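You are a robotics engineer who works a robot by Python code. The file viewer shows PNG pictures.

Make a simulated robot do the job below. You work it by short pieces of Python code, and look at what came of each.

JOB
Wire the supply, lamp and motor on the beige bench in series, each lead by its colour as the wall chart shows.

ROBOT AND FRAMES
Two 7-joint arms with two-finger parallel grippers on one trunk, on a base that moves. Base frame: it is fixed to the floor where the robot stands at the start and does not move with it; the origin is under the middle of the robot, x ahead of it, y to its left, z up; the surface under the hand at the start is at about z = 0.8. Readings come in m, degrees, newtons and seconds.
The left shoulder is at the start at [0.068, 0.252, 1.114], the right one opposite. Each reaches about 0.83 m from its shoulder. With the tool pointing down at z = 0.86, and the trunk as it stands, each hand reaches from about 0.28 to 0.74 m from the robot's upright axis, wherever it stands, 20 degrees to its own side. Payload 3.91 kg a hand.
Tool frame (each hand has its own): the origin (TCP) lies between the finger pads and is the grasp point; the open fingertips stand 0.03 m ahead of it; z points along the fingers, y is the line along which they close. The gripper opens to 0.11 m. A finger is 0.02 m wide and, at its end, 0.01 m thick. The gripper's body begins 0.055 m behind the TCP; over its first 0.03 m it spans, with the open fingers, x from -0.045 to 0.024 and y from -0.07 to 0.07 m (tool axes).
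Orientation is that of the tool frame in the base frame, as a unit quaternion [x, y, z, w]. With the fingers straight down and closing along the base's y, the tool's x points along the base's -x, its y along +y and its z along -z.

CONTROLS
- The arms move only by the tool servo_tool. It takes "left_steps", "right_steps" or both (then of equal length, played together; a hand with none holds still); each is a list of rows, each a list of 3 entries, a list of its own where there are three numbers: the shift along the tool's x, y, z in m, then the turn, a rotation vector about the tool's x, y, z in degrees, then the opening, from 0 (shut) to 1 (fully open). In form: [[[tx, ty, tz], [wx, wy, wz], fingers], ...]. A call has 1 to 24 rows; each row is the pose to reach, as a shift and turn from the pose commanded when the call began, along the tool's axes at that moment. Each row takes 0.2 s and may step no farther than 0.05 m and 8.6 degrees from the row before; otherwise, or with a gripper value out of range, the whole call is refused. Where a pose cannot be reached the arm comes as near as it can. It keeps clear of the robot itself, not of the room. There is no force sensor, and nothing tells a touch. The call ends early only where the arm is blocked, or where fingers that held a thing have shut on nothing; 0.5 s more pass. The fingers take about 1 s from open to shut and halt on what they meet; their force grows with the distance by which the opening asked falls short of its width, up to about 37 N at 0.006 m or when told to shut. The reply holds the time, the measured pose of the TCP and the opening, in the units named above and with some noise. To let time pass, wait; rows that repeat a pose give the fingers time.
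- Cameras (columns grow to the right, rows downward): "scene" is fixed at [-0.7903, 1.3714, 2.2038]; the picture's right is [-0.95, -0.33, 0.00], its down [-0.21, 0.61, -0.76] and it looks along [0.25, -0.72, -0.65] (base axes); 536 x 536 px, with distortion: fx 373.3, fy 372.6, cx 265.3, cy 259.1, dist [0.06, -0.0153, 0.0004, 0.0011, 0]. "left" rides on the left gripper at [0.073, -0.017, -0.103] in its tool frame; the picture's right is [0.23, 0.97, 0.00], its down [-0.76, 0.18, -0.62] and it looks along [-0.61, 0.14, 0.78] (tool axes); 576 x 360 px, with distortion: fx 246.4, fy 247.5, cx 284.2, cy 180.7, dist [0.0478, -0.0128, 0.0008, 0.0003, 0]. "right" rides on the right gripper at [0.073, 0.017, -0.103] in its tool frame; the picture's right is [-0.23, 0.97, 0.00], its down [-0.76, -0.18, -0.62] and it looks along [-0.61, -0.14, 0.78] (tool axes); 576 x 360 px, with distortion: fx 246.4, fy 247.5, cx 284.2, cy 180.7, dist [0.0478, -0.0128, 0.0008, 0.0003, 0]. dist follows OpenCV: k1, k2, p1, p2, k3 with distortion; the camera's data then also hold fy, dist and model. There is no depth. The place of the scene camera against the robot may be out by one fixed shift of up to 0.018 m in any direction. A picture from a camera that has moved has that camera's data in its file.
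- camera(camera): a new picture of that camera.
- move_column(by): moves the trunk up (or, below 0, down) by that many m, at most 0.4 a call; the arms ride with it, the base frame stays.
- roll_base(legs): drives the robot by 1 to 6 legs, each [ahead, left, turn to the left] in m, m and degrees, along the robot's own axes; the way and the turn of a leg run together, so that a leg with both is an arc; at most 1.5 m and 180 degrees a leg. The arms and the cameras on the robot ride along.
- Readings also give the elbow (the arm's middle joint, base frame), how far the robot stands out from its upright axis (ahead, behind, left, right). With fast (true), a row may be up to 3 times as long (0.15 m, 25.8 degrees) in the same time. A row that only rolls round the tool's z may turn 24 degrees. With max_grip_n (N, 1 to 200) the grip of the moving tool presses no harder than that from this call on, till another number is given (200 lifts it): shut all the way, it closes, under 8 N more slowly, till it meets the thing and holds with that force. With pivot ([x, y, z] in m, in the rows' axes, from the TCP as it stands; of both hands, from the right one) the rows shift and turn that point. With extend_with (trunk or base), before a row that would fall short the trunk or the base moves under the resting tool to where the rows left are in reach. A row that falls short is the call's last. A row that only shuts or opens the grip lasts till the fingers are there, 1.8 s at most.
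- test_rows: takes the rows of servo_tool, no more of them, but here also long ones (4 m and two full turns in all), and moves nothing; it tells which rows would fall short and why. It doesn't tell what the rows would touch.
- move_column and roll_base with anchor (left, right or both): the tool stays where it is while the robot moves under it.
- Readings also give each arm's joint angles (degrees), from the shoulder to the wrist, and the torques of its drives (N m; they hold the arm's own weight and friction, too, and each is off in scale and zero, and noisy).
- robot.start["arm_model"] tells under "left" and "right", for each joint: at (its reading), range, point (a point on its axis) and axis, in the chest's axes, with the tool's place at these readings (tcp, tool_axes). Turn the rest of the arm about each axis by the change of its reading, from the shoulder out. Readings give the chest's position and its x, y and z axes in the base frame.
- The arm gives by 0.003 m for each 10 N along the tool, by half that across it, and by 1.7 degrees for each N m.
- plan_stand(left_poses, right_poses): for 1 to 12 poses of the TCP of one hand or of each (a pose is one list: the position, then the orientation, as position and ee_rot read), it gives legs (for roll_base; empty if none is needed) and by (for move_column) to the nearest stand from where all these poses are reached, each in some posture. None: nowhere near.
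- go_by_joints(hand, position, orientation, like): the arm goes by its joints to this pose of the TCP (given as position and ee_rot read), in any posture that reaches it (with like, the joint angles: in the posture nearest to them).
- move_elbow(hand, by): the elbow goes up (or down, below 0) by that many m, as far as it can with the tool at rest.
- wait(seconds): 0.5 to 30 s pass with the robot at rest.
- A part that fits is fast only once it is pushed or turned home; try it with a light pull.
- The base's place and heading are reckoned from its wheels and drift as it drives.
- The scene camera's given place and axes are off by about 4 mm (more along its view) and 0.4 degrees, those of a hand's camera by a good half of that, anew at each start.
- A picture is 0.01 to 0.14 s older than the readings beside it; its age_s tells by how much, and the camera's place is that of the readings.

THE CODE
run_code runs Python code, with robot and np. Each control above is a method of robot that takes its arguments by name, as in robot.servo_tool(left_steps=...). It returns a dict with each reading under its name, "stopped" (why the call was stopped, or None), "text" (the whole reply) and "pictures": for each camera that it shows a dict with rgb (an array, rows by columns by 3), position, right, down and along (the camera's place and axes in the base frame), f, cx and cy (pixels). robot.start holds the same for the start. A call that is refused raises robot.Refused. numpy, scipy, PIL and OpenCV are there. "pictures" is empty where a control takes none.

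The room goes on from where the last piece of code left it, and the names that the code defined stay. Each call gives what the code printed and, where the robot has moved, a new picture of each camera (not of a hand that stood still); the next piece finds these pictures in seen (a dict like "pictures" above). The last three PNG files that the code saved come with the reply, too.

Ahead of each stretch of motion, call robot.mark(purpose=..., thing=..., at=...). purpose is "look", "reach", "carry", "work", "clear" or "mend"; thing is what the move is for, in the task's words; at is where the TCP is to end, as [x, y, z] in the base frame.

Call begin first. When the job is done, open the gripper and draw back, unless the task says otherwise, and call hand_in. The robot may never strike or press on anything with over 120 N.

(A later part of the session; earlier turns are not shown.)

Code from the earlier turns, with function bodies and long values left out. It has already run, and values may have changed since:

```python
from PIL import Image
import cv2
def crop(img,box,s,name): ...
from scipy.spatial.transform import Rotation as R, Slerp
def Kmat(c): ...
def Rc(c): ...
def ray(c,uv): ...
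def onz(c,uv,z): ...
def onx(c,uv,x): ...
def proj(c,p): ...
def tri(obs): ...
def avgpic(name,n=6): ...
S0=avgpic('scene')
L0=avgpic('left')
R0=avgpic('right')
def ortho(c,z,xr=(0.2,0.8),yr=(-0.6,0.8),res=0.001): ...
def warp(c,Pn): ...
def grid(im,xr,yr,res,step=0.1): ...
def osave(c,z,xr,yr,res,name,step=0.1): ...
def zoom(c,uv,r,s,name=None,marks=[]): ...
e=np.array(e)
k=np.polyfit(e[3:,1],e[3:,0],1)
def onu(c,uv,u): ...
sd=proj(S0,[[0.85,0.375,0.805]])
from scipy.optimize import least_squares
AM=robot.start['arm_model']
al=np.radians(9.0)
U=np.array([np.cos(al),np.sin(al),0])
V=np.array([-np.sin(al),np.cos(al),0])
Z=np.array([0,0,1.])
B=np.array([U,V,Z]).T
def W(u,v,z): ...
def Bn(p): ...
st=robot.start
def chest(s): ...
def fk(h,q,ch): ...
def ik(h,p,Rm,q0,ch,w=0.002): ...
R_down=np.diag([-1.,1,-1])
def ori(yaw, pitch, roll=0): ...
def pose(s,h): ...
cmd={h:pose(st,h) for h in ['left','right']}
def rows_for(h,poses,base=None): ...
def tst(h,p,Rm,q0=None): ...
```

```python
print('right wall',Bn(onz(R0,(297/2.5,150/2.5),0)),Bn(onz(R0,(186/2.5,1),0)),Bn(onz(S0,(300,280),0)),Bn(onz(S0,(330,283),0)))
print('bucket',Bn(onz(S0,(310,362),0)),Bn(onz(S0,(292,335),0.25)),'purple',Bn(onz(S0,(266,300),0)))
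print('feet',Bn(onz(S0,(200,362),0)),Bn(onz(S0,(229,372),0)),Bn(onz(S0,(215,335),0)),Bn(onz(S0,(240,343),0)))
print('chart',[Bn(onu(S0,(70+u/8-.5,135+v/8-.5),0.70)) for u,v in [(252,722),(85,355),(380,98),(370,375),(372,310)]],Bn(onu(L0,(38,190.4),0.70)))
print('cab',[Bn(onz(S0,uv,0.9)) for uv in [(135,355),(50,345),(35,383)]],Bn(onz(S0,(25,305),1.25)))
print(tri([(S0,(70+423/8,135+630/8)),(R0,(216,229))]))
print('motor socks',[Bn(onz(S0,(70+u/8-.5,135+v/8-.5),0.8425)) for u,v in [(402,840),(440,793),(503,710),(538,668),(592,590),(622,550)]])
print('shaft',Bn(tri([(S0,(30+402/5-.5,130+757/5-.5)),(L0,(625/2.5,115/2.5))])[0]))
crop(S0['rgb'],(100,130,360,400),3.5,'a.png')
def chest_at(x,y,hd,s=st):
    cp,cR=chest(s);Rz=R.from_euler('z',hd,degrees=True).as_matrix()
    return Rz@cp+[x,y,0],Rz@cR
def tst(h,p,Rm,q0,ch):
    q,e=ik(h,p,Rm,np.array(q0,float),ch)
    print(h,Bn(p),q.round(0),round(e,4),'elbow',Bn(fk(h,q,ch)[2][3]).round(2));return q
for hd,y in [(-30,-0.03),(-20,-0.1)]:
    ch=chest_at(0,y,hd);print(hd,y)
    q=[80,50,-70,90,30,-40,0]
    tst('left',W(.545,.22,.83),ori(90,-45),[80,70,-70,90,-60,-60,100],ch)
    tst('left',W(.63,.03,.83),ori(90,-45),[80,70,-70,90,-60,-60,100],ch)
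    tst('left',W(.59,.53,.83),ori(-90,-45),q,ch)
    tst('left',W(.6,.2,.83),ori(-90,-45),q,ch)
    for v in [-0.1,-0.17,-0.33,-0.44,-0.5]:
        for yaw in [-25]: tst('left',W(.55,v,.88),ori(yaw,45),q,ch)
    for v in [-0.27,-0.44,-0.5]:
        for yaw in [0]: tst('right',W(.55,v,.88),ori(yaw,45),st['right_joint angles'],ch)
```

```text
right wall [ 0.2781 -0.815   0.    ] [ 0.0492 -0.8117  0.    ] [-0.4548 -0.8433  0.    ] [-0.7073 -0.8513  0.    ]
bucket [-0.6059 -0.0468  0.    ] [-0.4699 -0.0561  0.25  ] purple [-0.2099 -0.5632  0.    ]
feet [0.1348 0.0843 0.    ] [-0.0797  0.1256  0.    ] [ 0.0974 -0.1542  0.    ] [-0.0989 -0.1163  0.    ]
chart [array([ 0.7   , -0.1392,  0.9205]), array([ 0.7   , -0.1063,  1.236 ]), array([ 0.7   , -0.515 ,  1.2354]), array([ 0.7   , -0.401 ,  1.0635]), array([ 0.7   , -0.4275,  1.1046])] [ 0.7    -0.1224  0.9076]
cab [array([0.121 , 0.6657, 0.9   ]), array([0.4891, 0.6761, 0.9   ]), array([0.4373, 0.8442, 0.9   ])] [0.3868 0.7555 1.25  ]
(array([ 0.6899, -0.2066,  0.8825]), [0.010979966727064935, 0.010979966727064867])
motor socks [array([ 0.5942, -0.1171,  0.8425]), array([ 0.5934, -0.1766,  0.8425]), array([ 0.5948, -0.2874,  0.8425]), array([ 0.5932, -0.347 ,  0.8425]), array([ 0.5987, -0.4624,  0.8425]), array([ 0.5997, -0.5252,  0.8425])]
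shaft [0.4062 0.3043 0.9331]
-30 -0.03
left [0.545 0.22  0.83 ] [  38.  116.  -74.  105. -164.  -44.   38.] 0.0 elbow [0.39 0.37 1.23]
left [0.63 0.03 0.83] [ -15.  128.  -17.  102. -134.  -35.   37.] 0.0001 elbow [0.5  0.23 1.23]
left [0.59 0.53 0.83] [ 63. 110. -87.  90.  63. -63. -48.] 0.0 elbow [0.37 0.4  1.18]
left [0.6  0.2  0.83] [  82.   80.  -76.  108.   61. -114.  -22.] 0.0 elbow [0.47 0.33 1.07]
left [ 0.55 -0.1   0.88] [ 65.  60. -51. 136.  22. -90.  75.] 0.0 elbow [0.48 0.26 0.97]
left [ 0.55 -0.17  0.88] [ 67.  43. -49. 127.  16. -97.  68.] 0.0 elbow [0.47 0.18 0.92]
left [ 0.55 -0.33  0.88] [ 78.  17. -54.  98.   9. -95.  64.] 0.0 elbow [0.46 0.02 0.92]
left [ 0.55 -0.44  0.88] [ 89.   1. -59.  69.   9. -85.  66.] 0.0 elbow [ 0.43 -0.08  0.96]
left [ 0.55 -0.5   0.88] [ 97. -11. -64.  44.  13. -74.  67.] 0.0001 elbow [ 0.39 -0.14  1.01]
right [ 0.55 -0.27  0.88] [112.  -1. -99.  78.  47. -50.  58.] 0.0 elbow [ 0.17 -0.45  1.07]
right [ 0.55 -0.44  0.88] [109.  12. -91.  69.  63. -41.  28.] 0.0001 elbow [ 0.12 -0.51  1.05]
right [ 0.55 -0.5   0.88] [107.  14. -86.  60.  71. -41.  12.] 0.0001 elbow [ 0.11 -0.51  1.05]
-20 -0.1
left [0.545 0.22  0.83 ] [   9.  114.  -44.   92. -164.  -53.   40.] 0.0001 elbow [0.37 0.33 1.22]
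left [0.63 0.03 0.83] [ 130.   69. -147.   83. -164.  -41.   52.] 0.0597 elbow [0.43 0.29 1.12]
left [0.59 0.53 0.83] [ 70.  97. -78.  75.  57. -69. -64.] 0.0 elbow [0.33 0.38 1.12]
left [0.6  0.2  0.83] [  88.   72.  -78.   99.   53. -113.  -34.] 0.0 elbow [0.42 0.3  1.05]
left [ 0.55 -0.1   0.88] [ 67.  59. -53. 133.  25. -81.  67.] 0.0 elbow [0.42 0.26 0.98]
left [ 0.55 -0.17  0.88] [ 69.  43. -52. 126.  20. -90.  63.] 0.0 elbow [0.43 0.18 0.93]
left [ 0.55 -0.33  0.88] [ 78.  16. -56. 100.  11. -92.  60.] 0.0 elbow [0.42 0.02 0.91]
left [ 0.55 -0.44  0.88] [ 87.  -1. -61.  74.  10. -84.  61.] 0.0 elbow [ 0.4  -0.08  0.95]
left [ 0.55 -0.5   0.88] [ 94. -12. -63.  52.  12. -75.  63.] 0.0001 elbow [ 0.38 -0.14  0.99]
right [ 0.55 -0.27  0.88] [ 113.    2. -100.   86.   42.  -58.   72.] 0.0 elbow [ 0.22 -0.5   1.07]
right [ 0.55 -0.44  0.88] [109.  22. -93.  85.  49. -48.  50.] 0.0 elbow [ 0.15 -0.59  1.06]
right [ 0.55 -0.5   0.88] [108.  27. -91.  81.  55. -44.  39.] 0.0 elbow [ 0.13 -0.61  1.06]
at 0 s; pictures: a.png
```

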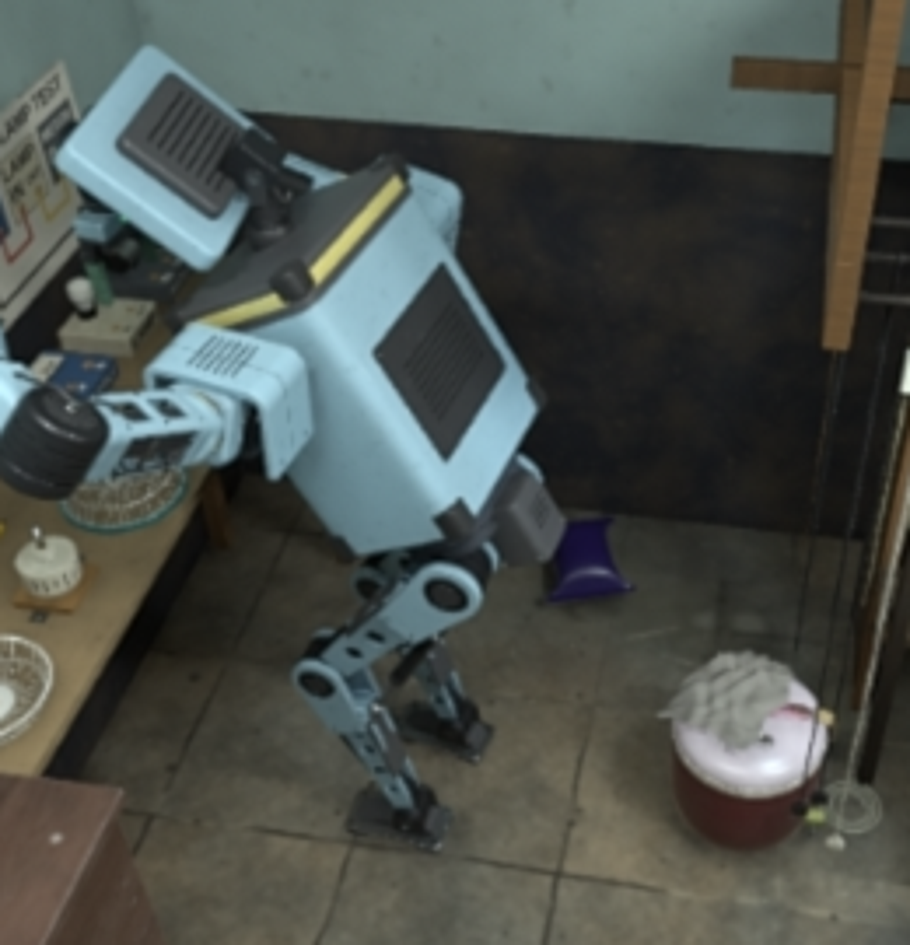

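```python
rng=np.random.default_rng(0)
def sols(h,p,Rm,ch,n=24):
    rg=np.array(AM[h]['range']);out=[]
    for i in range(n):
        q0=rng.uniform(rg[:,0],rg[:,1]);q0[3]=90
        q,e=ik(h,p,Rm,q0,ch,w=0.001)
        if e<1e-3: out.append((fk(h,q,ch)[2][3],q))
    out.sort(key=lambda a:a[0][2])
    for el,q in out: print('  ',q.round(0),Bn(el).round(2))
ch=chest_at(0,-0.12,-25)
for nm,p,Rm in [('YR',W(.545,.23,.83),ori(90,-45)),('RR',W(.63,.04,.83),ori(90,-45,15)),('RL',W(.61,.34,.83),ori(-90,-45,15)),('B2',W(.6,.2,.83),ori(-90,-45,10))]:
    print(nm,Bn(Rm[:,2]));sols('left',p,Rm,ch)
```

```text
YR [ 0.     -0.7071 -0.7071]
   [  13.   39.   60.   87.   84. -115.   95.] [0.26 0.27 0.88]
   [ 13.  39.  60.  87. -96. 115. -85.] [0.26 0.27 0.88]
   [ 13.  39.  60.  87. -96. 115. -85.] [0.26 0.27 0.88]
   [  3.  43.  57.  87. -87. 106. -84.] [0.25 0.3  0.9 ]
   [  0.  45.  57.  87. -84. 103. -85.] [0.25 0.31 0.91]
   [-10.  50.  55.  87. -75.  94. -86.] [0.24 0.34 0.95]
   [-33.  59.  55.  87. -58.  78. -93.] [0.24 0.37 1.03]
   [ 146.  120. -125.   87.  -57.   78.  -93.] [0.24 0.37 1.03]
   [ 137.  117. -123.   87.  129.  -73.   83.] [0.25 0.37 1.06]
   [ 112.   33.  113.   87.  -84. -115.    1.] [0.51 0.08 1.07]
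   [ -64.   68.   65.   87.  -37.   65. -105.] [0.27 0.37 1.11]
   [ -65.   68.   65.   87.  -36.   65. -106.] [0.27 0.37 1.11]
   [ -66.   68.   66.   87.  -36.   65. -106.] [0.27 0.37 1.11]
   [  92.  109. -103.   87.  157.  -61.   65.] [0.29 0.36 1.15]
   [  82.  109.  -97.   87.  -18.   59. -119.] [0.31 0.36 1.16]
   [  71.  109.  -91.   87.  -12.   58. -123.] [0.32 0.35 1.17]
   [  60.  109.  -84.   87.   -6.   58. -127.] [0.33 0.34 1.18]
   [  52.  109.  -80.   87.   -1.   58. -131.] [0.34 0.34 1.19]
   [ 149.   50.  125.   87.   62.   81. -172.] [0.48 0.18 1.2 ]
   [ 151.   51.  126.   87.   60.   80. -171.] [0.47 0.18 1.2 ]
RR [-0.183  -0.7071 -0.683 ]
   [  44.   35.   31.   81.   73. -115.  119.] [0.37 0.17 0.87]
   [  44.   35.   31.   81. -107.  115.  -61.] [0.37 0.17 0.87]
   [  44.   35.   31.   81. -107.  115.  -61.] [0.37 0.17 0.87]
   [ 34.  52.  15.  81.  96. -95. 121.] [0.37 0.25 0.92]
   [ 31.  63.   4.  81. 109. -84. 119.] [0.37 0.28 0.97]
   [ 35.  76. -16.  81. -55.  72. -67.] [0.39 0.3  1.03]
   [ 47.  81. -35.  81. 133. -67. 108.] [0.4  0.3  1.05]
   [ 112.   10.  111.   81.  107.  115. -142.] [ 0.49 -0.06  1.07]
   [ 64.  83. -55.  81. 138. -64. 106.] [0.4  0.3  1.07]
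   [ 76.  84. -69.  81. 141. -63. 104.] [0.41 0.29 1.08]
   [ 84.  84. -78.  81. 142. -63. 103.] [0.41 0.29 1.08]
   [ 109.   84. -107.   81.  -34.   61.  -79.] [0.41 0.29 1.09]
   [-58.  97.  58.  81. -31.  60. -81.] [0.42 0.29 1.1 ]
   [ 141.   81. -145.   81.  -25.   58.  -85.] [0.42 0.28 1.12]
   [ 124.   16.  124.   81.  -89. -102.   36.] [ 0.5  -0.03  1.12]
   [-23. 110.   5.  81.  -3.  55. -99.] [0.44 0.25 1.16]
   [ -23.  120.   -7.   81. -164.  -57.   68.] [0.46 0.21 1.19]
   [ -25.  125.  -12.   81. -155.  -58.   62.] [0.47 0.19 1.2 ]
   [ 142.   33.  147.   81.   62.   76. -138.] [0.5  0.07 1.2 ]
   [ -25.  126.  -13.   81. -153.  -59.   61.] [0.47 0.18 1.2 ]
   [ -27.  130.  -17.   81. -145.  -61.   56.] [0.48 0.16 1.21]
   [ -32.  139.  -25.   81. -131.  -68.   47.] [0.49 0.11 1.21]
RL [ 0.183   0.7071 -0.683 ]
   [ 61.   7.  69. 101. 128.  75.  47.] [0.37 0.01 0.84]
   [ 72.   4.  78. 101. 121.  65.  39.] [ 0.4  -0.03  0.88]
   [   4.   53.   32.  101.   10. -103.  -68.] [0.29 0.31 0.93]
   [ 92.   3.  95. 101. 112.  45.  27.] [ 0.45 -0.08  0.96]
   [  -3.   59.   31.  101.   18. -101.  -60.] [0.29 0.33 0.97]
   [ 95.   3.  98. 101. 110.  42.  26.] [ 0.46 -0.08  0.98]
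   [101.   4. 103. 101. 108.  36.  22.] [ 0.47 -0.08  1.01]
   [-20.  70.  35. 101.  30. -95. -47.] [0.31 0.35 1.03]
   [ -20.   71.   35.  101. -149.   95.  133.] [0.31 0.35 1.03]
   [-37.  76.  45. 101.  37. -91. -40.] [0.33 0.35 1.07]
   [ 112.   99. -112.  101.   43.  -86.  -34.] [0.34 0.34 1.11]
   [ 106.   99. -106.  101. -137.   85.  146.] [0.34 0.34 1.11]
   [  95.   99.  -97.  101. -135.   84.  148.] [0.35 0.34 1.12]
   [ 88.  99. -91. 101.  45. -83. -31.] [0.35 0.34 1.12]
   [ 76.  99. -81. 101.  47. -81. -30.] [0.35 0.34 1.13]
   [  62.   99.  -69.  101. -132.   80.  152.] [0.36 0.33 1.14]
   [128.  15. 124. 101. -66.  -6. 172.] [ 0.5  -0.03  1.15]
   [128.  16. 124. 101. -66.  -6. 172.] [ 0.5  -0.03  1.15]
   [130.  17. 126. 101. -46.  -3. 149.] [ 0.5  -0.02  1.16]
   [131.  18. 127. 101. 154.   3. -52.] [ 0.5  -0.01  1.16]
   [ 20. 107. -38. 101.  55. -70. -20.] [0.39 0.3  1.19]
   [-24. 140. -37. 101.  73. -32.   3.] [0.48 0.13 1.24]
   [-17. 133. -34. 101.  70. -40.  -2.] [0.46 0.17 1.24]
B2 [ 0.1228  0.7071 -0.6964]
   [ 42.  14.  32. 108. 136. 109.  73.] [0.31 0.08 0.81]
   [  46.    7.   38.  108.  -51. -103. -113.] [0.31 0.03 0.81]
   [  37.   21.   27.  108.  -35. -115. -100.] [0.31 0.12 0.81]
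   [ 67. -11.  61. 108. 109.  77.  53.] [ 0.34 -0.1   0.86]
   [ 87. -17.  83. 108.  96.  56.  48.] [ 0.37 -0.16  0.94]
   [  28.   73.  -13.  108.   35. -115.  -37.] [0.38 0.3  1.01]
   [  28.   73.  -13.  108.   35. -115.  -37.] [0.38 0.3  1.01]
   [  87.   84.  -82.  108.   50. -104.  -24.] [0.41 0.29 1.08]
   [  89.   84.  -85.  108.   51. -104.  -24.] [0.41 0.29 1.09]
   [  98.   84.  -95.  108. -129.  103.  156.] [0.41 0.29 1.09]
   [ 106.   84. -103.  108.   52. -102.  -23.] [0.41 0.29 1.09]
   [ 118.  -12.  117.  108. -112.  -23. -125.] [ 0.43 -0.17  1.1 ]
   [ 128.   -6.  128.  108. -144.  -13. -100.] [ 0.45 -0.14  1.15]
   [131.  -4. 130. 108.  19.  11.  94.] [ 0.45 -0.13  1.16]
   [-19. 111.   8. 108.  66. -86. -13.] [0.44 0.25 1.17]
   [-18. 117.   2. 108.  70. -79. -10.] [0.45 0.22 1.2 ]
   [ -18.  120.   -0.  108. -109.   77.  171.] [0.46 0.21 1.21]
   [ -18.  124.   -4.  108. -106.   72.  172.] [0.46 0.19 1.22]
   [-18. 126.  -5. 108.  75. -70.  -7.] [0.46 0.19 1.22]
   [-20. 133. -10. 108.  79. -63.  -6.] [0.47 0.15 1.24]
   [-24. 147. -19. 108.  89. -47.  -4.] [0.48 0.08 1.26]
at 0 s; pictures: none, as the robot has not moved
```

```python
L=[robot.camera(camera='left') for i in range(8)]
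print(L[0].keys())
print(np.std([l['pictures']['left']['position'] for l in L],0),np.std([l['pictures']['left']['along'] for l in L],0))
print(np.std([l['pictures']['left']['rgb'].astype(float) for l in L],0).mean())
print('leg',Bn(onz(S0,(163,286),0)))
robot.mark(purpose='reach',thing='yellow lead',at=[0.488,0.10,1.19])
s=robot.roll_base(legs=[[0.026,-0.118,-25]])
print(s['text'])
```

```text
dict_keys(['stopped', 'text', 'taken', 'pictures'])
[0. 0. 0.] [0. 0. 0.]
3.4252486964814546
leg [ 0.6651 -0.5721  0.    ]
t: 2.0
left_position: [0.4872, 0.0967, 1.1874]
left_ee_rot: [0.218, 0.976, 0.0, 0.0]
left_opening: 0.1102
left_joint angles: [32.7, 119.5, 24.5, 110.3, 128.5, -103.0, 30.5]
left_joint torques: [7.25, 10.98, 7.16, -4.08, -0.02, 0.08, 0.07]
left_elbow: [0.3047, 0.3325, 1.2881]
right_position: [0.3386, -0.254, 1.1462]
right_ee_rot: [0.218, 0.976, 0.0, 0.0]
right_opening: 0.1102
right_joint angles: [130.9, 4.1, -62.7, 98.7, 107.9, -115.2, 101.6]
right_joint torques: [13.21, 0.8, 8.14, -2.93, 0.01, -0.08, 0.01]
right_elbow: [0.2457, -0.5122, 1.1984]
trunk travel left (down, up): [-0.378, 0.136]
robot x, y, heading: [-0.0043, -0.1191, -25.4]
stands out: [0.457, 0.298, 0.615, 0.322]
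chest position: [0.044, -0.1413, 1.1234]
chest axes: [[0.7935, -0.3735, -0.4805], [0.4261, 0.9047, 0.0005], [0.4345, -0.2052, 0.877]]
at 2 s; pictures: scene, right, left
```

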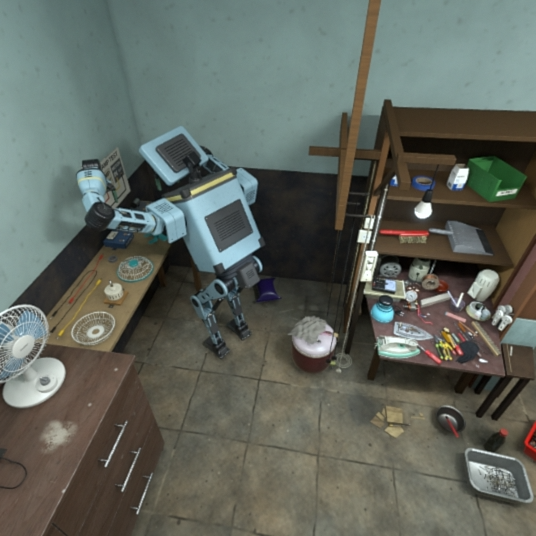

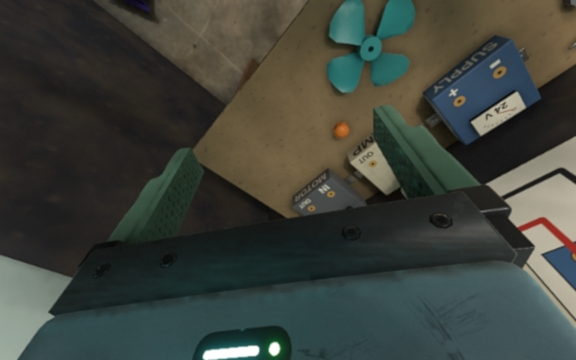

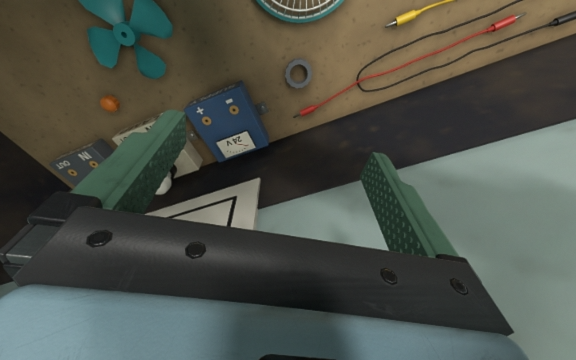

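```python
st=s;cmd={h:pose(st,h) for h in ['left','right']}
S1=avgpic('scene');L1=avgpic('left');R1=avgpic('right')
def wall(c,u,vr=(-0.6,-0.05),zr=(0.88,1.3),res=0.001):
    vs=np.arange(vr[1],vr[0],-res);zs=np.arange(zr[1],zr[0],-res)
    Zs,Vs=np.meshgrid(zs,vs,indexing='ij')
    return warp(c,np.stack([np.full_like(Zs,u),Vs,Zs],-1)@B.T)
Image.fromarray(np.hstack([wall(S0,.7),wall(S1,.7)])).save('a.png')
Image.fromarray(np.hstack([zoom(L1,(360,82),20,14),zoom(R1,(325,195),40,7)[::-1,::-1]])).save('b.png')
print('chart corner',Bn(tri([(L0,(38,190.4)),(L1,(260.5,177.5))])[0]))
def bortho(c,z,ur=(0.25,0.75),vr=(-0.6,0.7),res=0.001,step=0.1):
    us=np.arange(ur[1],ur[0],-res); vs=np.arange(vr[1],vr[0],-res)
    X,Y=np.meshgrid(us,vs,indexing='ij')
    im=warp(c,np.stack([X,Y,np.full_like(X,z)],-1)@B.T)
    return grid(im,ur,vr,res,step) if step else im
Image.fromarray(np.vstack([bortho(L1,.805),bortho(R1,.805)])).save('c.png')
```

```text
chart corner [ 0.6751 -0.0941  0.9305]
at 2 s; pictures: a.png, b.png, c.png
```

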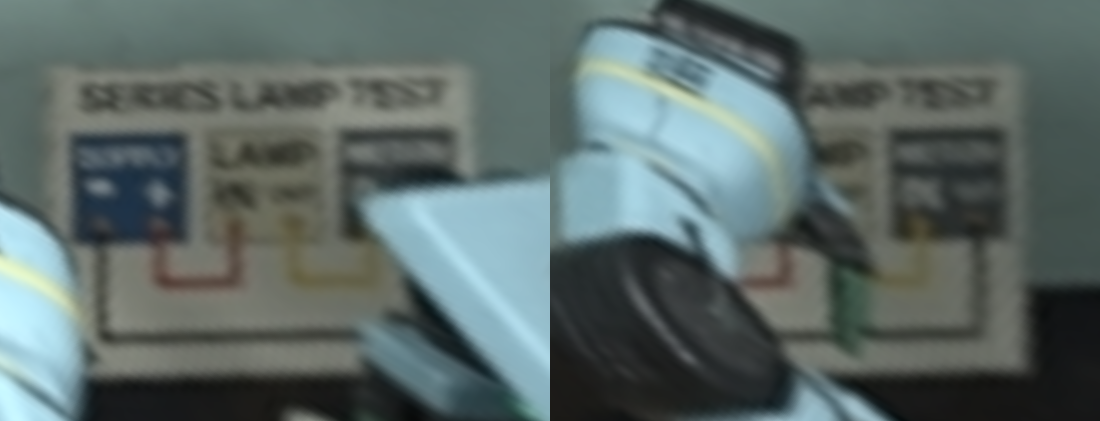

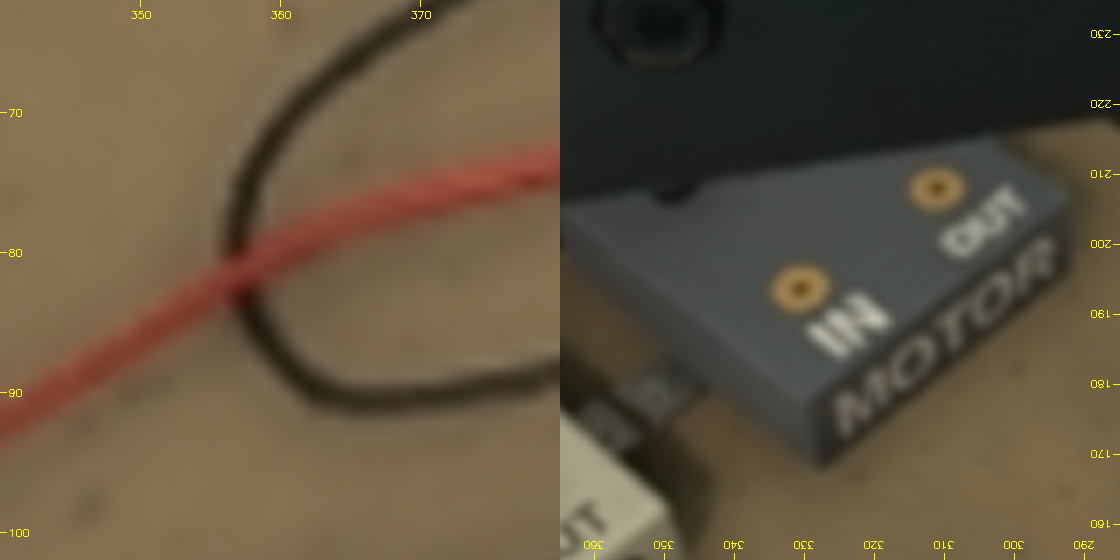

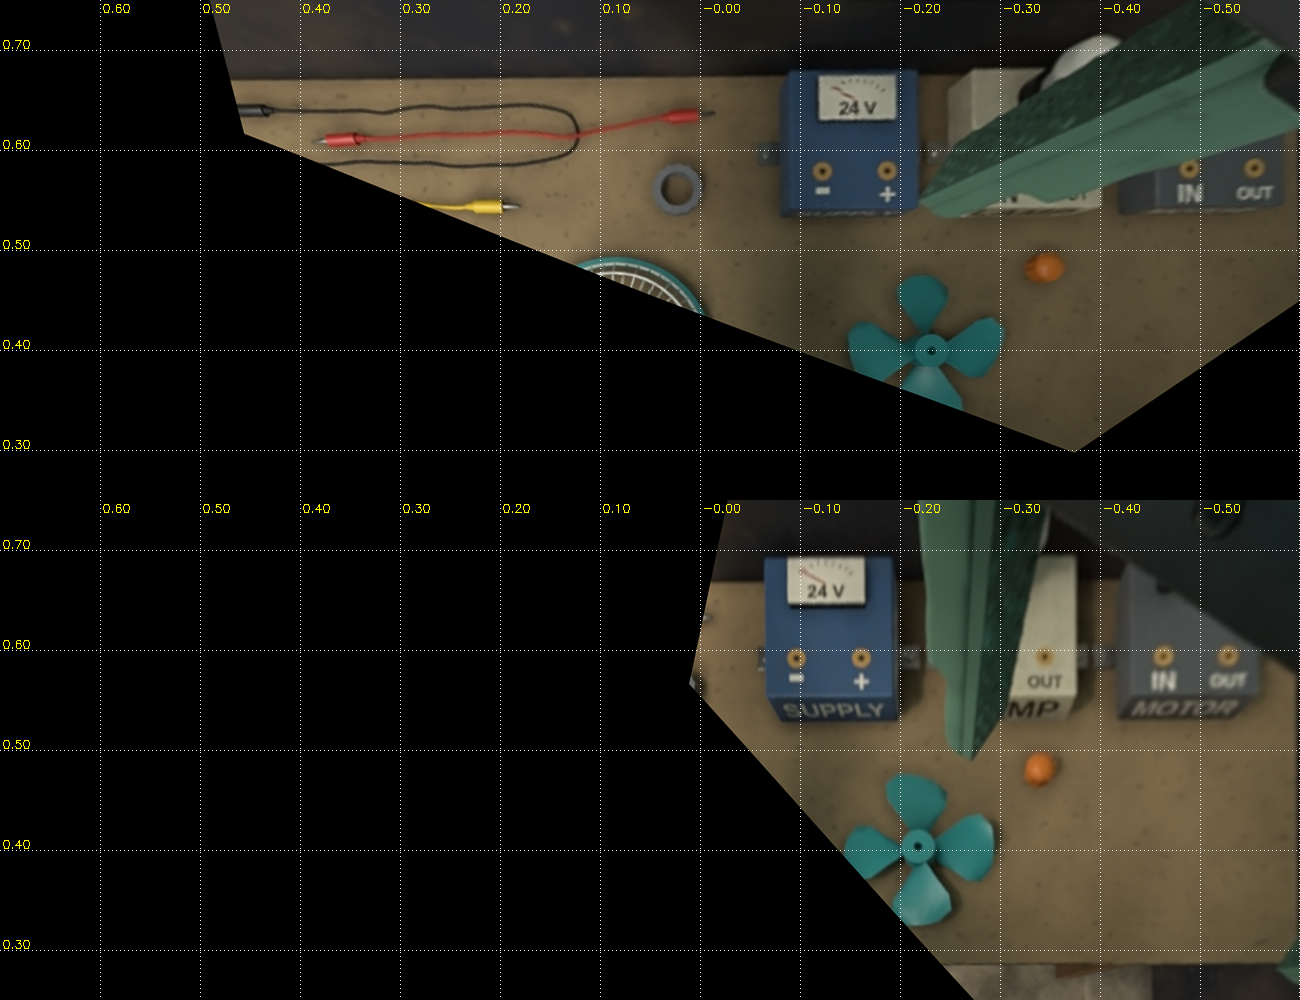

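```python
for c in [L0,L1,R0,R1]: print(c['position'],Rc(c)[:,2])
def nominal(h):
    sg=1 if h=='left' else -1
    return np.array([0.073,-0.017*sg,-0.103])
# mount (camera axes in tool frame) from readings
MT={}
for h,cs in [('left',[(L0,robot.start),(L1,s)]),('right',[(R0,robot.start),(R1,s)])]:
    ps=[];Rs=[]
    for c,ss in cs:
        p,Rm=pose(ss,h);ps.append(Rm.T@(c['position']-p));Rs.append(Rc(c)@Rm)
        print(h,ps[-1],Rs[-1].ravel())
    MT[h]=(np.mean(ps,0),R.from_matrix(Rs).mean().as_matrix())
def toolcam(c,h):
    d=dict(c);d['position']=MT[h][0];d['right'],d['down'],d['along']=MT[h][1];return d
def padview(c,h,y,res=0.0002):
    zs=np.arange(-0.07,0.06,res);xs=np.arange(0.04,-0.04,-res)
    X,Zz=np.meshgrid(xs,zs,indexing='ij')
    im=warp(toolcam(c,h),np.stack([X,np.full_like(X,y),Zz],-1))
    im=np.clip(im*1.5,0,255).astype(np.uint8)
    for z in np.arange(-0.06,0.06,0.01): im[::5,int(round((z+.07)/res))]=255;cv2.putText(im,'%d'%round(z*1000),(int((z+.07)/res),10),0,.35,(255,255,0))
    for x in np.arange(-0.03,0.035,0.01): im[int(round((0.04-x)/res)),::5]=255;cv2.putText(im,'%d'%round(x*1000),(0,int((0.04-x)/res)),0,.35,(255,255,0))
    return im
Image.fromarray(np.vstack([np.hstack([padview(L1,'left',.055),padview(L1,'left',-.055)]),np.hstack([padview(R1,'right',.055),padview(R0,'right',-.055)])])).save('a.png')
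tc=toolcam(L1,'left')
for uv in [(513,334),(465,260),(85,207),(18,285),(2,258)]:
    o,d=ray(tc,uv);print(uv,o+d*(0.024-o[0])/d[0],o+d*(0.016-o[0])/d[0])
```

```text
[0.2771 0.389  1.2913] [ 0.0008  0.624  -0.7813]
[0.415  0.1121 1.2895] [ 0.0017  0.6237 -0.7817]
[0.2911 0.0427 1.2479] [ 0.      0.6237 -0.7817]
[ 0.2808 -0.2069  1.2501] [-0.0007  0.6234 -0.7819]
left [ 0.0717 -0.0174 -0.1027] [ 0.2289  0.9735 -0.0008 -0.7607  0.1784 -0.624  -0.6074  0.1434  0.7813]
left [ 0.0719 -0.0168 -0.1021] [ 0.2279  0.9736 -0.0017 -0.7614  0.1772 -0.6237 -0.6069  0.1436  0.7817]
right [ 0.0737  0.0173 -0.1009] [-0.2269  0.9739  0.0005 -0.7625 -0.1773 -0.6222 -0.6058 -0.1415  0.7829]
right [ 0.0723  0.018  -0.1039] [-0.2274  0.9738  0.0007 -0.7616 -0.1774 -0.6234 -0.607  -0.1424  0.7819]
(513, 334) [ 0.024   0.0454 -0.0795] [ 0.016   0.0558 -0.0757]
(465, 260) [ 0.024   0.0457 -0.0613] [ 0.016   0.0563 -0.0544]
(85, 207) [ 0.024  -0.0506 -0.0628] [ 0.016  -0.0562 -0.0561]
(18, 285) [ 0.024  -0.0501 -0.0804] [ 0.016  -0.0557 -0.0767]
(2, 258) [ 0.024  -0.0556 -0.0762] [ 0.016  -0.0621 -0.0718]
at 2 s; pictures: a.png
```

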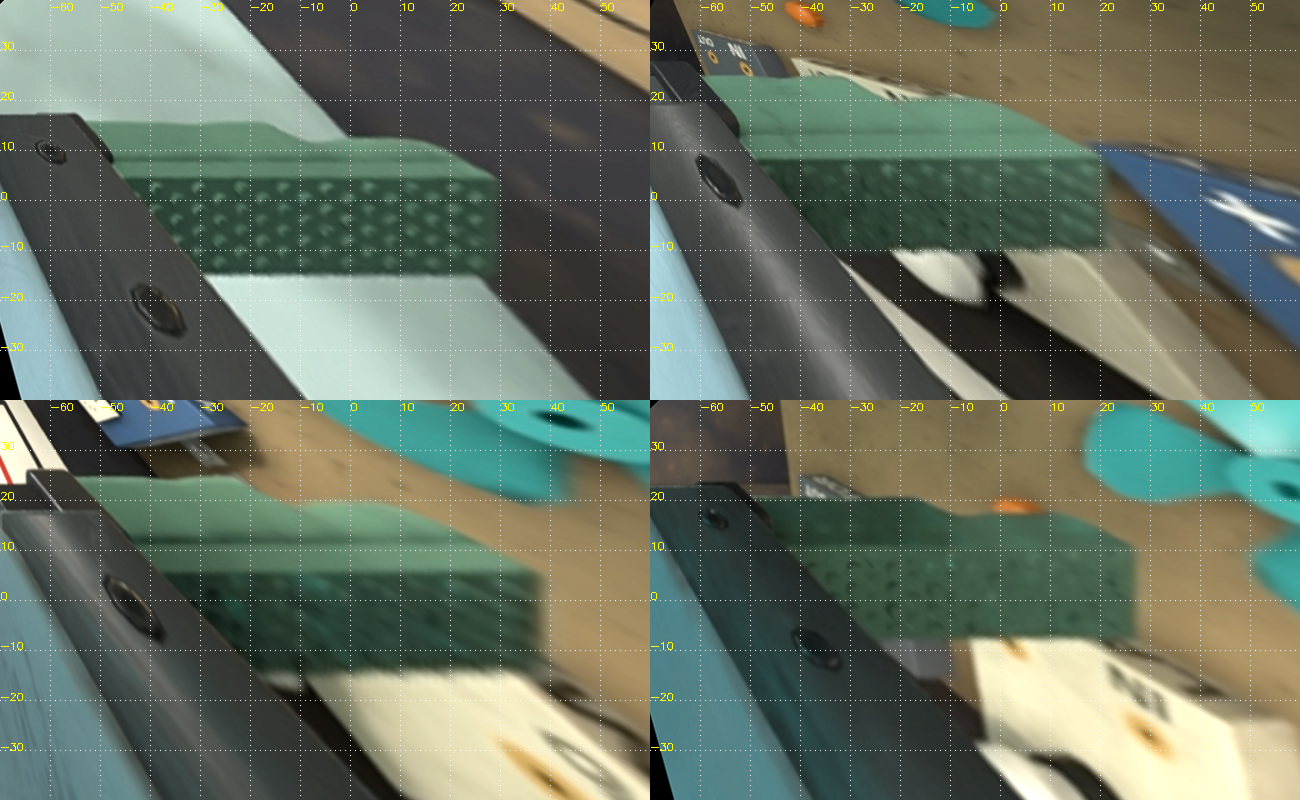

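```python
ch=chest(st)
def near(h,p,Rm,q0):
    q,e=ik(h,p,Rm,np.array(q0,float),chest(st));return q,e
def pickpose(c,Rm,tilt=45,ztip=0.029,clear=0.001,along=0.005,r=0.007):
    # c: plug centre; returns TCP such that the low finger corner is `along` behind the centre, `clear` above the bench
    t=np.radians(tilt);a=np.array([np.cos(t),0,np.sin(t)]);n=np.array([-np.sin(t),0,np.cos(t)])
    pc=np.array([-0.01,0,ztip])+a*along-n*(r-clear)
    return c-Rm@pc
Rp=ori(90,-45,3)
cY=W(.545,.211,.807)
pg=pickpose(cY,Rp);pre=pg+W(0,0.03,0.09)
q,e=near('left',pre,Rp,[100,108,-108,87,150,-62,70]);print(q.round(0),e,Bn(fk('left',q,ch)[2][3]))
q2,e=near('left',pg,Rp,q);print(q2.round(0),e,Bn(fk('left',q2,ch)[2][3]))
qa=np.array(st['left_joint angles'])
for t in np.linspace(0,1,7):
    p,Rm,pts=fk('left',qa+(q-qa)*t,ch);print(Bn(p).round(2),Bn(pts[3]).round(2),Bn(pts[5]).round(2))
print(robot.test_rows(left_steps=rows_for('left',[(pre,Rp,.3),(pg,Rp,.3)]))['text'])
qpre=q
```

```text
[ 98. 116. -93.  85. 148. -77.  79.] 1.0671546210805627e-05 [0.2626 0.3727 1.1548]
[  98.  109. -106.   86.  153.  -64.   70.] 1.196241725416272e-05 [0.2962 0.3639 1.1338]
[0.5  0.02 1.19] [0.35 0.28 1.29] [0.5  0.02 1.38]
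[0.52 0.06 1.16] [0.33 0.3  1.28] [0.54 0.08 1.35]
[0.54 0.1  1.13] [0.31 0.32 1.26] [0.57 0.15 1.32]
[0.55 0.15 1.09] [0.3  0.34 1.24] [0.58 0.23 1.27]
[0.56 0.19 1.04] [0.28 0.35 1.21] [0.58 0.29 1.2 ]
[0.56 0.23 0.99] [0.27 0.36 1.19] [0.57 0.35 1.13]
[0.55 0.26 0.92] [0.26 0.37 1.15] [0.55 0.39 1.05]
every row is in reach
at 2 s; pictures: scene
```

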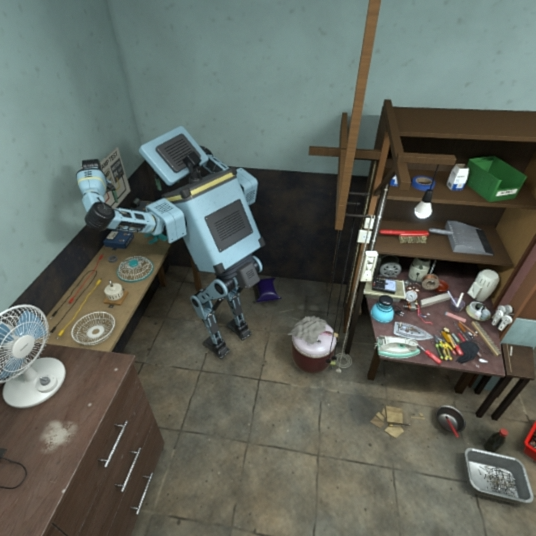

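```python
from scipy.interpolate import PchipInterpolator
from scipy.spatial.transform import RotationSpline
grip={'left':1.0,'right':1.0}
def dense(h,way,v,w):
    ps=[cmd[h][0]]+[x[0] for x in way];Rs=[cmd[h][1]]+[x[1] for x in way];gs=[grip[h]]+[x[2] for x in way]
    T=[0]
    for i in range(len(way)):
        T.append(T[-1]+max(np.linalg.norm(ps[i+1]-ps[i])/v,np.degrees(R.from_matrix(Rs[i].T@Rs[i+1]).magnitude())/w,0.3))
    return np.array(T),np.array(ps),R.from_matrix(Rs),np.array(gs)
def sample(d,n):
    T,ps,Rs,gs=d
    wt=np.ones(n)
    if n>=6: wt[0]=wt[-1]=.4;wt[1]=wt[-2]=.75
    elif n>=3: wt[0]=wt[-1]=.65
    t=np.minimum(np.cumsum(wt)/wt.sum()*T[-1],T[-1])
    pp=PchipInterpolator(T,ps@B)(t)@B.T;RR=Slerp(T,Rs)(t).as_matrix();g=np.interp(t,T,gs)
    return list(zip(pp,RR,g))
def show(s,hs):
    for h in hs:
        p,Rm=pose(s,h)
        print(h,'at',Bn(p),'err mm',(Bn(p-cmd[h][0])*1000).round(1),'deg',np.degrees(R.from_matrix(cmd[h][1].T@Rm).as_rotvec()).round(2),'open',s[h+'_opening'],'q',s[h+'_joint angles'],'tq',s[h+'_joint torques'],'elb',Bn(s[h+'_elbow']).round(2))
    print('t',s['t'],'stopped',s['stopped'],'chest',s['chest position'])
def move(left=None,right=None,v=0.035,w=6.5,n=None,**kw):
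    global st
    ways={h:x for h,x in [('left',left),('right',right)] if x}
    ds={h:dense(h,x,v,w) for h,x in ways.items()}
    Tm=max(d[0][-1] for d in ds.values())
    n=n or int(np.ceil(Tm+(1.7 if Tm>3.3 else 0.7)))
    sm={h:sample(d,n) for h,d in ds.items()}
    for i in range(0,n,24):
        a={h+'_steps':rows_for(h,sm[h][i:i+24]) for h in sm}
        st=robot.servo_tool(**a,**kw)
        for h in sm:
            p,Rm,g=sm[h][i:i+24][-1];cmd[h]=(p,Rm);grip[h]=g
        if st['stopped']: print(st['text']);break
    show(st,ways);return st
def test(left=None,right=None):
    a={h+'_steps':rows_for(h,x) for h,x in [('left',left),('right',right)] if x}
    print(robot.test_rows(**a)['text'])
test(left=[(pre,Rp,.3),(pg,Rp,.3),(W(.53,.18,1.1),ori(60,-30),0),(W(.45,-.15,1.2),ori(-20,10),0),(W(.5,-.25,1.0),ori(-25,45),0),(W(.55,-.32,.88),ori(-25,45),0)])
test(right=[(W(.4,-.33,1.02),ori(10,45),.5),(W(.48,-.3,.95),ori(10,45),.5),(W(.55,-.445,.88),ori(5,45),.5)])
```

```text
every row is in reach
every row is in reach
at 2 s; pictures: scene
```

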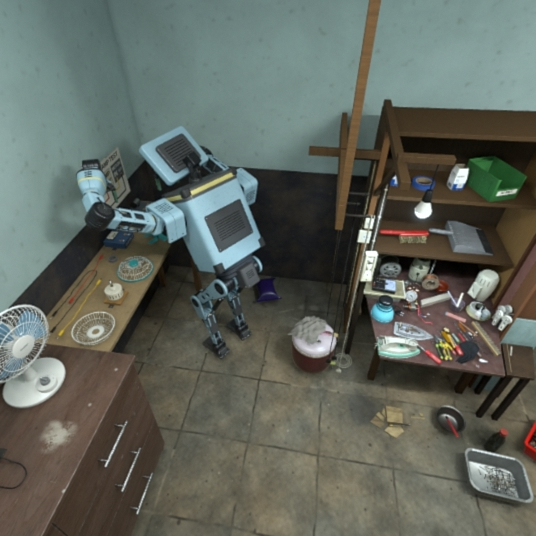

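```python
VIEWS={}
def snap(name,h,n=6):
    c=avgpic(h,n);c['h']=h;c['cmd']=cmd[h];c['read']=pose(st,h);c['fk']=fk(h,st[h+'_joint angles'],chest(st))[:2];c['open']=st[h+'_opening']
    VIEWS[name]=c;return c
for nm,c,h in [('L1',L1,'left'),('R1',R1,'right')]:
    c['h']=h;c['cmd']=cmd[h];c['read']=pose(st,h);c['fk']=fk(h,st[h+'_joint angles'],chest(st))[:2];c['open']=.1102;VIEWS[nm]=c
robot.mark(purpose='reach',thing='yellow lead',at=pg.tolist())
move(left=[(pre,Rp,.32)],right=[(W(.39,-.36,1.0),ori(8,45),.5)],w=7)
L2=snap('L2','left');R2=snap('R2','right')
```

```text
left at [0.5483 0.2599 0.9177] err mm [ 2.2  0.5 -0.8] deg [ 0.15  0.19 -0.06] open 0.0351 q [89.9, 115.4, -89.6, 84.7, 152.8, -74.9, 74.8] tq [0.27, 9.05, 8.52, -1.56, 0.61, -0.13, 0.06] elb [0.27 0.37 1.17]
right at [ 0.3897 -0.3592  1.001 ] err mm [-0.3  0.8  1. ] deg [ 0.24 -0.03  0.1 ] open 0.0549 q [118.6, 25.1, -85.9, 122.0, 53.6, -68.8, 61.2] tq [13.4, -0.49, 9.68, -0.44, -0.51, 0.47, 0.06] elb [ 0.09 -0.64  1.11]
t 6.7 stopped None chest [0.0441, -0.1408, 1.1234]
at 7 s; pictures: scene, right, left
```

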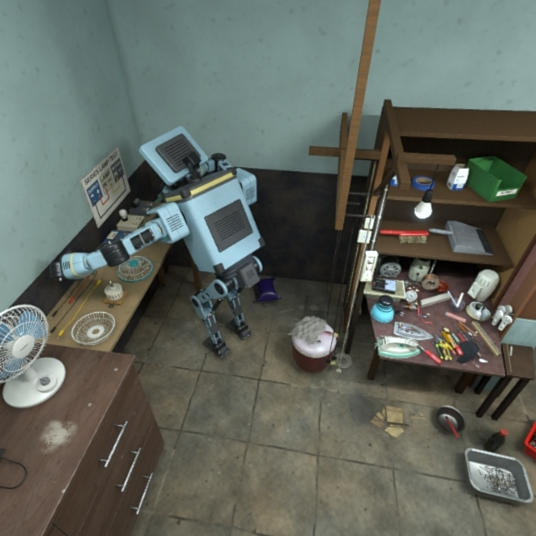

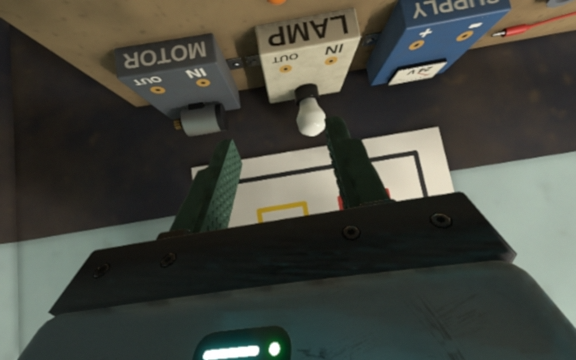

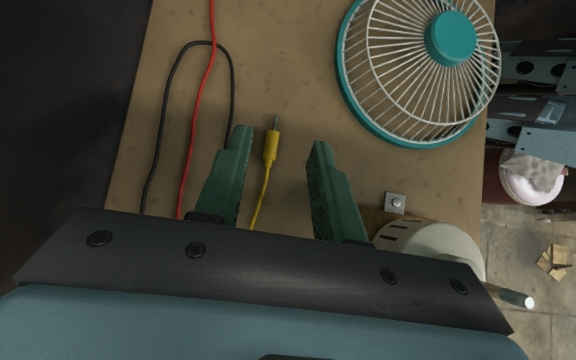

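```python
S2=avgpic('scene',10)
Image.fromarray(wall(S2,.7,res=0.0006)).save('a.png')
from scipy import ndimage as ndi
UR=(0.27,0.68);VR=(-0.58,0.64);RES=0.0005
def specks(c,z=0.80,thr=0.022):
    im=bortho(c,z,UR,VR,RES,0).astype(np.float32)
    g=im.mean(2)+1
    sm=cv2.GaussianBlur(im,(0,0),2)+1
    rg=sm[...,0]/sm[...,1];bg=sm[...,2]/sm[...,1]
    ok=(rg>1.05)&(rg<1.36)&(bg>0.52)&(bg<0.86)&(sm.mean(2)>45)
    ok=cv2.erode(ok.astype(np.uint8),np.ones((31,31)))>0
    lg=np.log(g);d=cv2.GaussianBlur(lg,(0,0),7)-cv2.GaussianBlur(lg,(0,0),3)
    mx=(d==ndi.maximum_filter(d,15))&(d>thr)&ok
    out=[]
    for i,j in zip(*np.nonzero(mx)):
        if min(i,j)<4 or i>d.shape[0]-5 or j>d.shape[1]-5: continue
        k=2
        gx=np.array([d[i+k,j]-d[i-k,j],d[i,j+k]-d[i,j-k]])/(2*k)
        hxy=(d[i+k,j+k]-d[i+k,j-k]-d[i-k,j+k]+d[i-k,j-k])/4
        H=np.array([[d[i+k,j]+d[i-k,j]-2*d[i,j],hxy],[hxy,d[i,j+k]+d[i,j-k]-2*d[i,j]]])/k/k
        ev=np.linalg.eigvalsh(-H)
        if ev[0]<0.25*ev[1]: continue
        o=-np.linalg.solve(H,gx)
        out.append([UR[1]-(i+o[0])*RES,VR[1]-(j+o[1])*RES,d[i,j]])
    return np.array(out).reshape(-1,3),d*ok
cols={'L1':(255,0,0),'R1':(0,255,0),'L2':(0,128,255),'R2':(255,255,0)}
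im=np.zeros((820,2440,3),np.uint8)
for k,c in VIEWS.items():
    sp,d=specks(c);c['sp']=sp;c['sp_px']=np.atleast_2d(proj(c,np.c_[sp[:,:2],np.full(len(sp),.8)]@B.T));print(k,len(sp))
    for u,v,a in sp: cv2.circle(im,(int((VR[1]-v)/RES),int((UR[1]-u)/RES)),int(a*120),cols[k],1)
Image.fromarray(im[:,400:]).save('b.png')
Image.fromarray(np.hstack([zoom(L2,(280,145),55,6),zoom(R2,(283,135),60,5)[:600].repeat(1,0).__class__ and cv2.resize(zoom(R2,(283,135),66,5),(660,660))])).save('c.png')
```

```text
L1 113
R1 63
L2 31
R2 21
at 7 s; pictures: a.png, c.png
```

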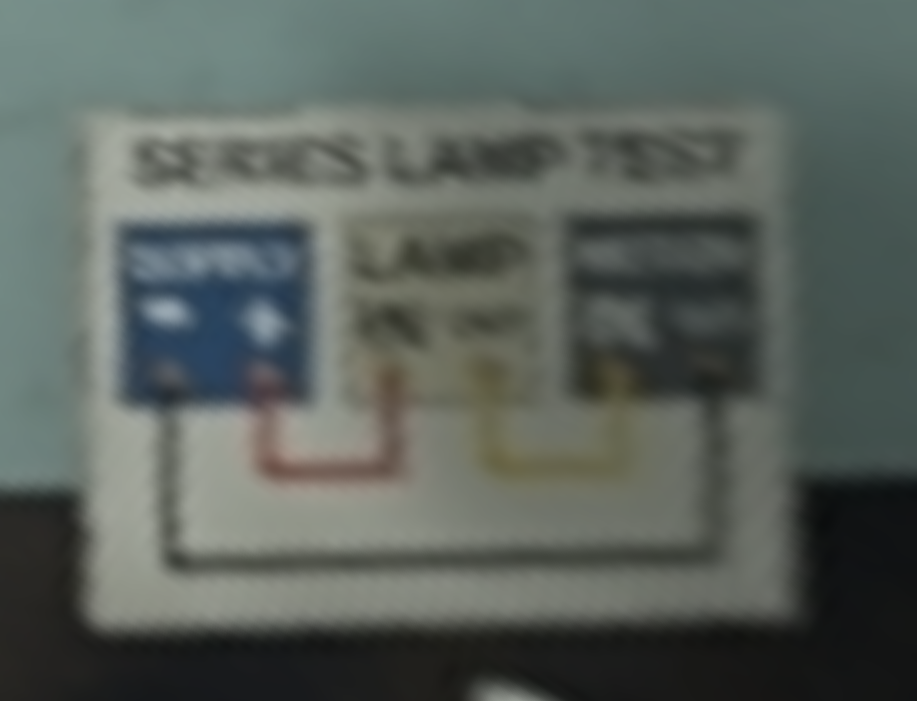

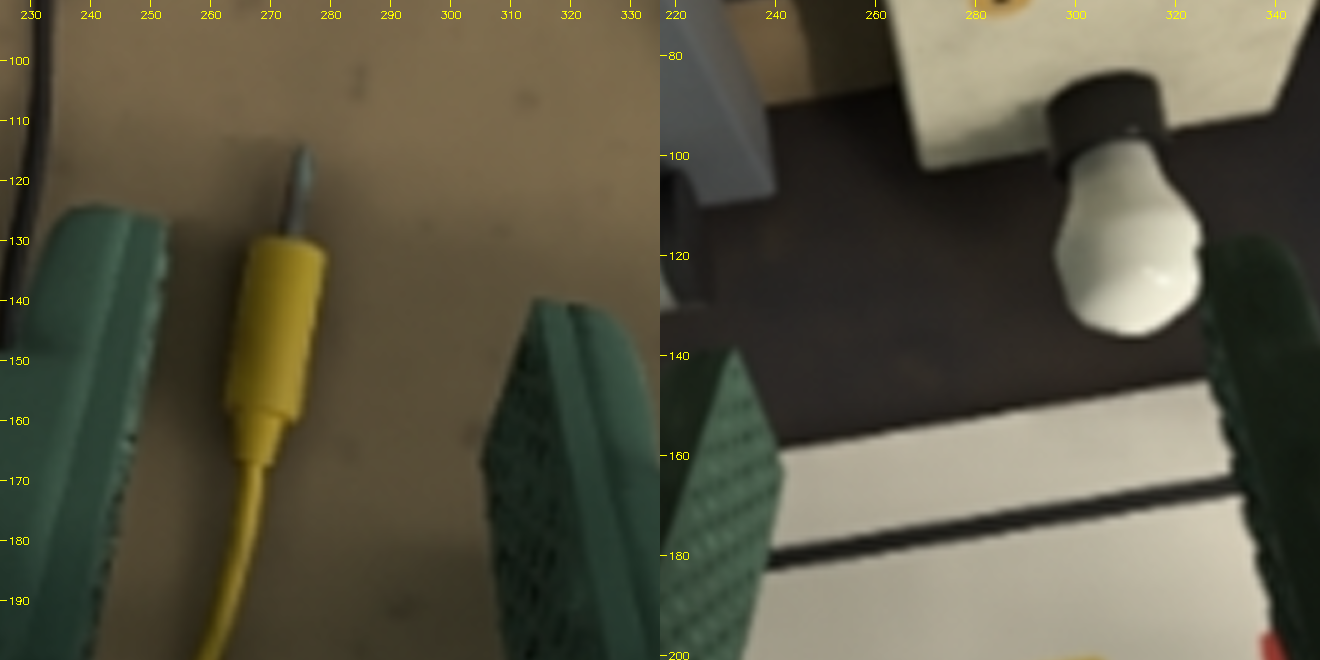

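```python
def bright(c,k=1.6):
    d=dict(c);d['rgb']=np.clip(255*(c['rgb']/255.)**(1/k),0,255).astype(np.uint8);return d
Image.fromarray(np.vstack([np.hstack([zoom(bright(L0),(182,128),30,8),zoom(bright(L1),(370,165),30,8),zoom(bright(L2),(312,153),30,8)]),np.hstack([zoom(bright(R1),(195,160),30,8),zoom(bright(R0),(378,122),30,8),zoom(bright(R2),(235,152),30,8)])])).save('a.png')
SOCK={'S-':[.565,-.105,.843],'S+':[.565,-.165,.843],'LI':[.565,-.275,.843],'LO':[.565,-.335,.843],'MI':[.565,-.445,.843],'MO':[.565,-.505,.843]}
def findsock(c,p,rad=0.016,res=0.0002,search=0.008):
    n=int((rad+search)/res);g=np.arange(-n,n+1)*res
    X,Y=np.meshgrid(p[0]-g,p[1]-g,indexing='ij')
    im=warp(c,np.stack([X,Y,np.full_like(X,p[2])],-1)@B.T);f=im.astype(np.float32)
    m=f[...,0]-f[...,2]
    k=int(0.0115/res);gg=np.arange(-k,k+1)*res;rr=np.hypot(*np.meshgrid(gg,gg))
    T=cv2.GaussianBlur(((rr<0.008)*1.-0.5*(rr<0.0028)).astype(np.float32),(0,0),3)
    sc=cv2.matchTemplate(m,T,cv2.TM_CCOEFF_NORMED)
    i,j=np.unravel_index(sc.argmax(),sc.shape);best=sc[i,j]
    di=dj=0
    if 0<i<sc.shape[0]-1 and 0<j<sc.shape[1]-1:
        di=.5*(sc[i-1,j]-sc[i+1,j])/(sc[i-1,j]+sc[i+1,j]-2*best);dj=.5*(sc[i,j-1]-sc[i,j+1])/(sc[i,j-1]+sc[i,j+1]-2*best)
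    q=np.array([p[0]-(i+di+k-n)*res,p[1]-(j+dj+k-n)*res,p[2]])
    cv2.circle(im,(int(j+k),int(i+k)),int(.008/res),(255,0,255),1);cv2.circle(im,(int(j+k),int(i+k)),1,(255,0,255),1)
    return proj(c,B@q),q,best,im
ims=[]
for k,names in [('L1',['S-','S+','MI','MO']),('R1',['S-','S+','LO','MI','MO']),('R2',list(SOCK))]:
    VIEWS[k]['obs']={}
    for nme in names:
        uv,q,b,im=findsock(VIEWS[k],SOCK[nme]);VIEWS[k]['obs'][nme]=uv;ims.append(im);print(k,nme,uv,q,b)
VIEWS['L2']['obs']={}
Image.fromarray(np.vstack([np.hstack(ims[i:i+5]) for i in (0,5,10)])).save('b.png')
```

```text
L1 S- [233.5883 109.4763] [ 0.5671 -0.1088  0.843 ] 0.9338282
L1 S+ [206.1169 120.3843] [ 0.5677 -0.1686  0.843 ] 0.93019766
L1 MI [ 93.0786 163.6797] [ 0.5689 -0.4473  0.843 ] 0.8956153
L1 MO [ 71.9911 172.1676] [ 0.5702 -0.507   0.843 ] 0.8945264
R1 S- [499.1103  71.9525] [ 0.5623 -0.109   0.843 ] 0.94182587
R1 S+ [458.9703 100.8739] [ 0.5627 -0.1683  0.843 ] 0.93571264
R1 LO [372.2233 163.4345] [ 0.5637 -0.3361  0.843 ] 0.9273723
R1 MI [330.5003 193.7162] [ 0.5643 -0.4448  0.843 ] 0.89123166
R1 MO [311.0134 207.9037] [ 0.5646 -0.5039  0.843 ] 0.8834403
R2 S- [464.1629  35.5283] [ 0.5615 -0.112   0.843 ] 0.9081461
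R2 S+ [415.9866  44.5907] [ 0.5617 -0.1709  0.843 ] 0.9146871
R2 LI [330.5823  60.3763] [ 0.5623 -0.2785  0.843 ] 0.9253411
R2 LO [285.1844  68.4758] [ 0.5626 -0.3371  0.843 ] 0.9336869
R2 MI [202.6977  82.3316] [ 0.5632 -0.4442  0.843 ] 0.9264684
R2 MO [157.367  89.624] [ 0.5636 -0.5027  0.843 ] 0.9208525
at 7 s; pictures: a.png, b.png
```

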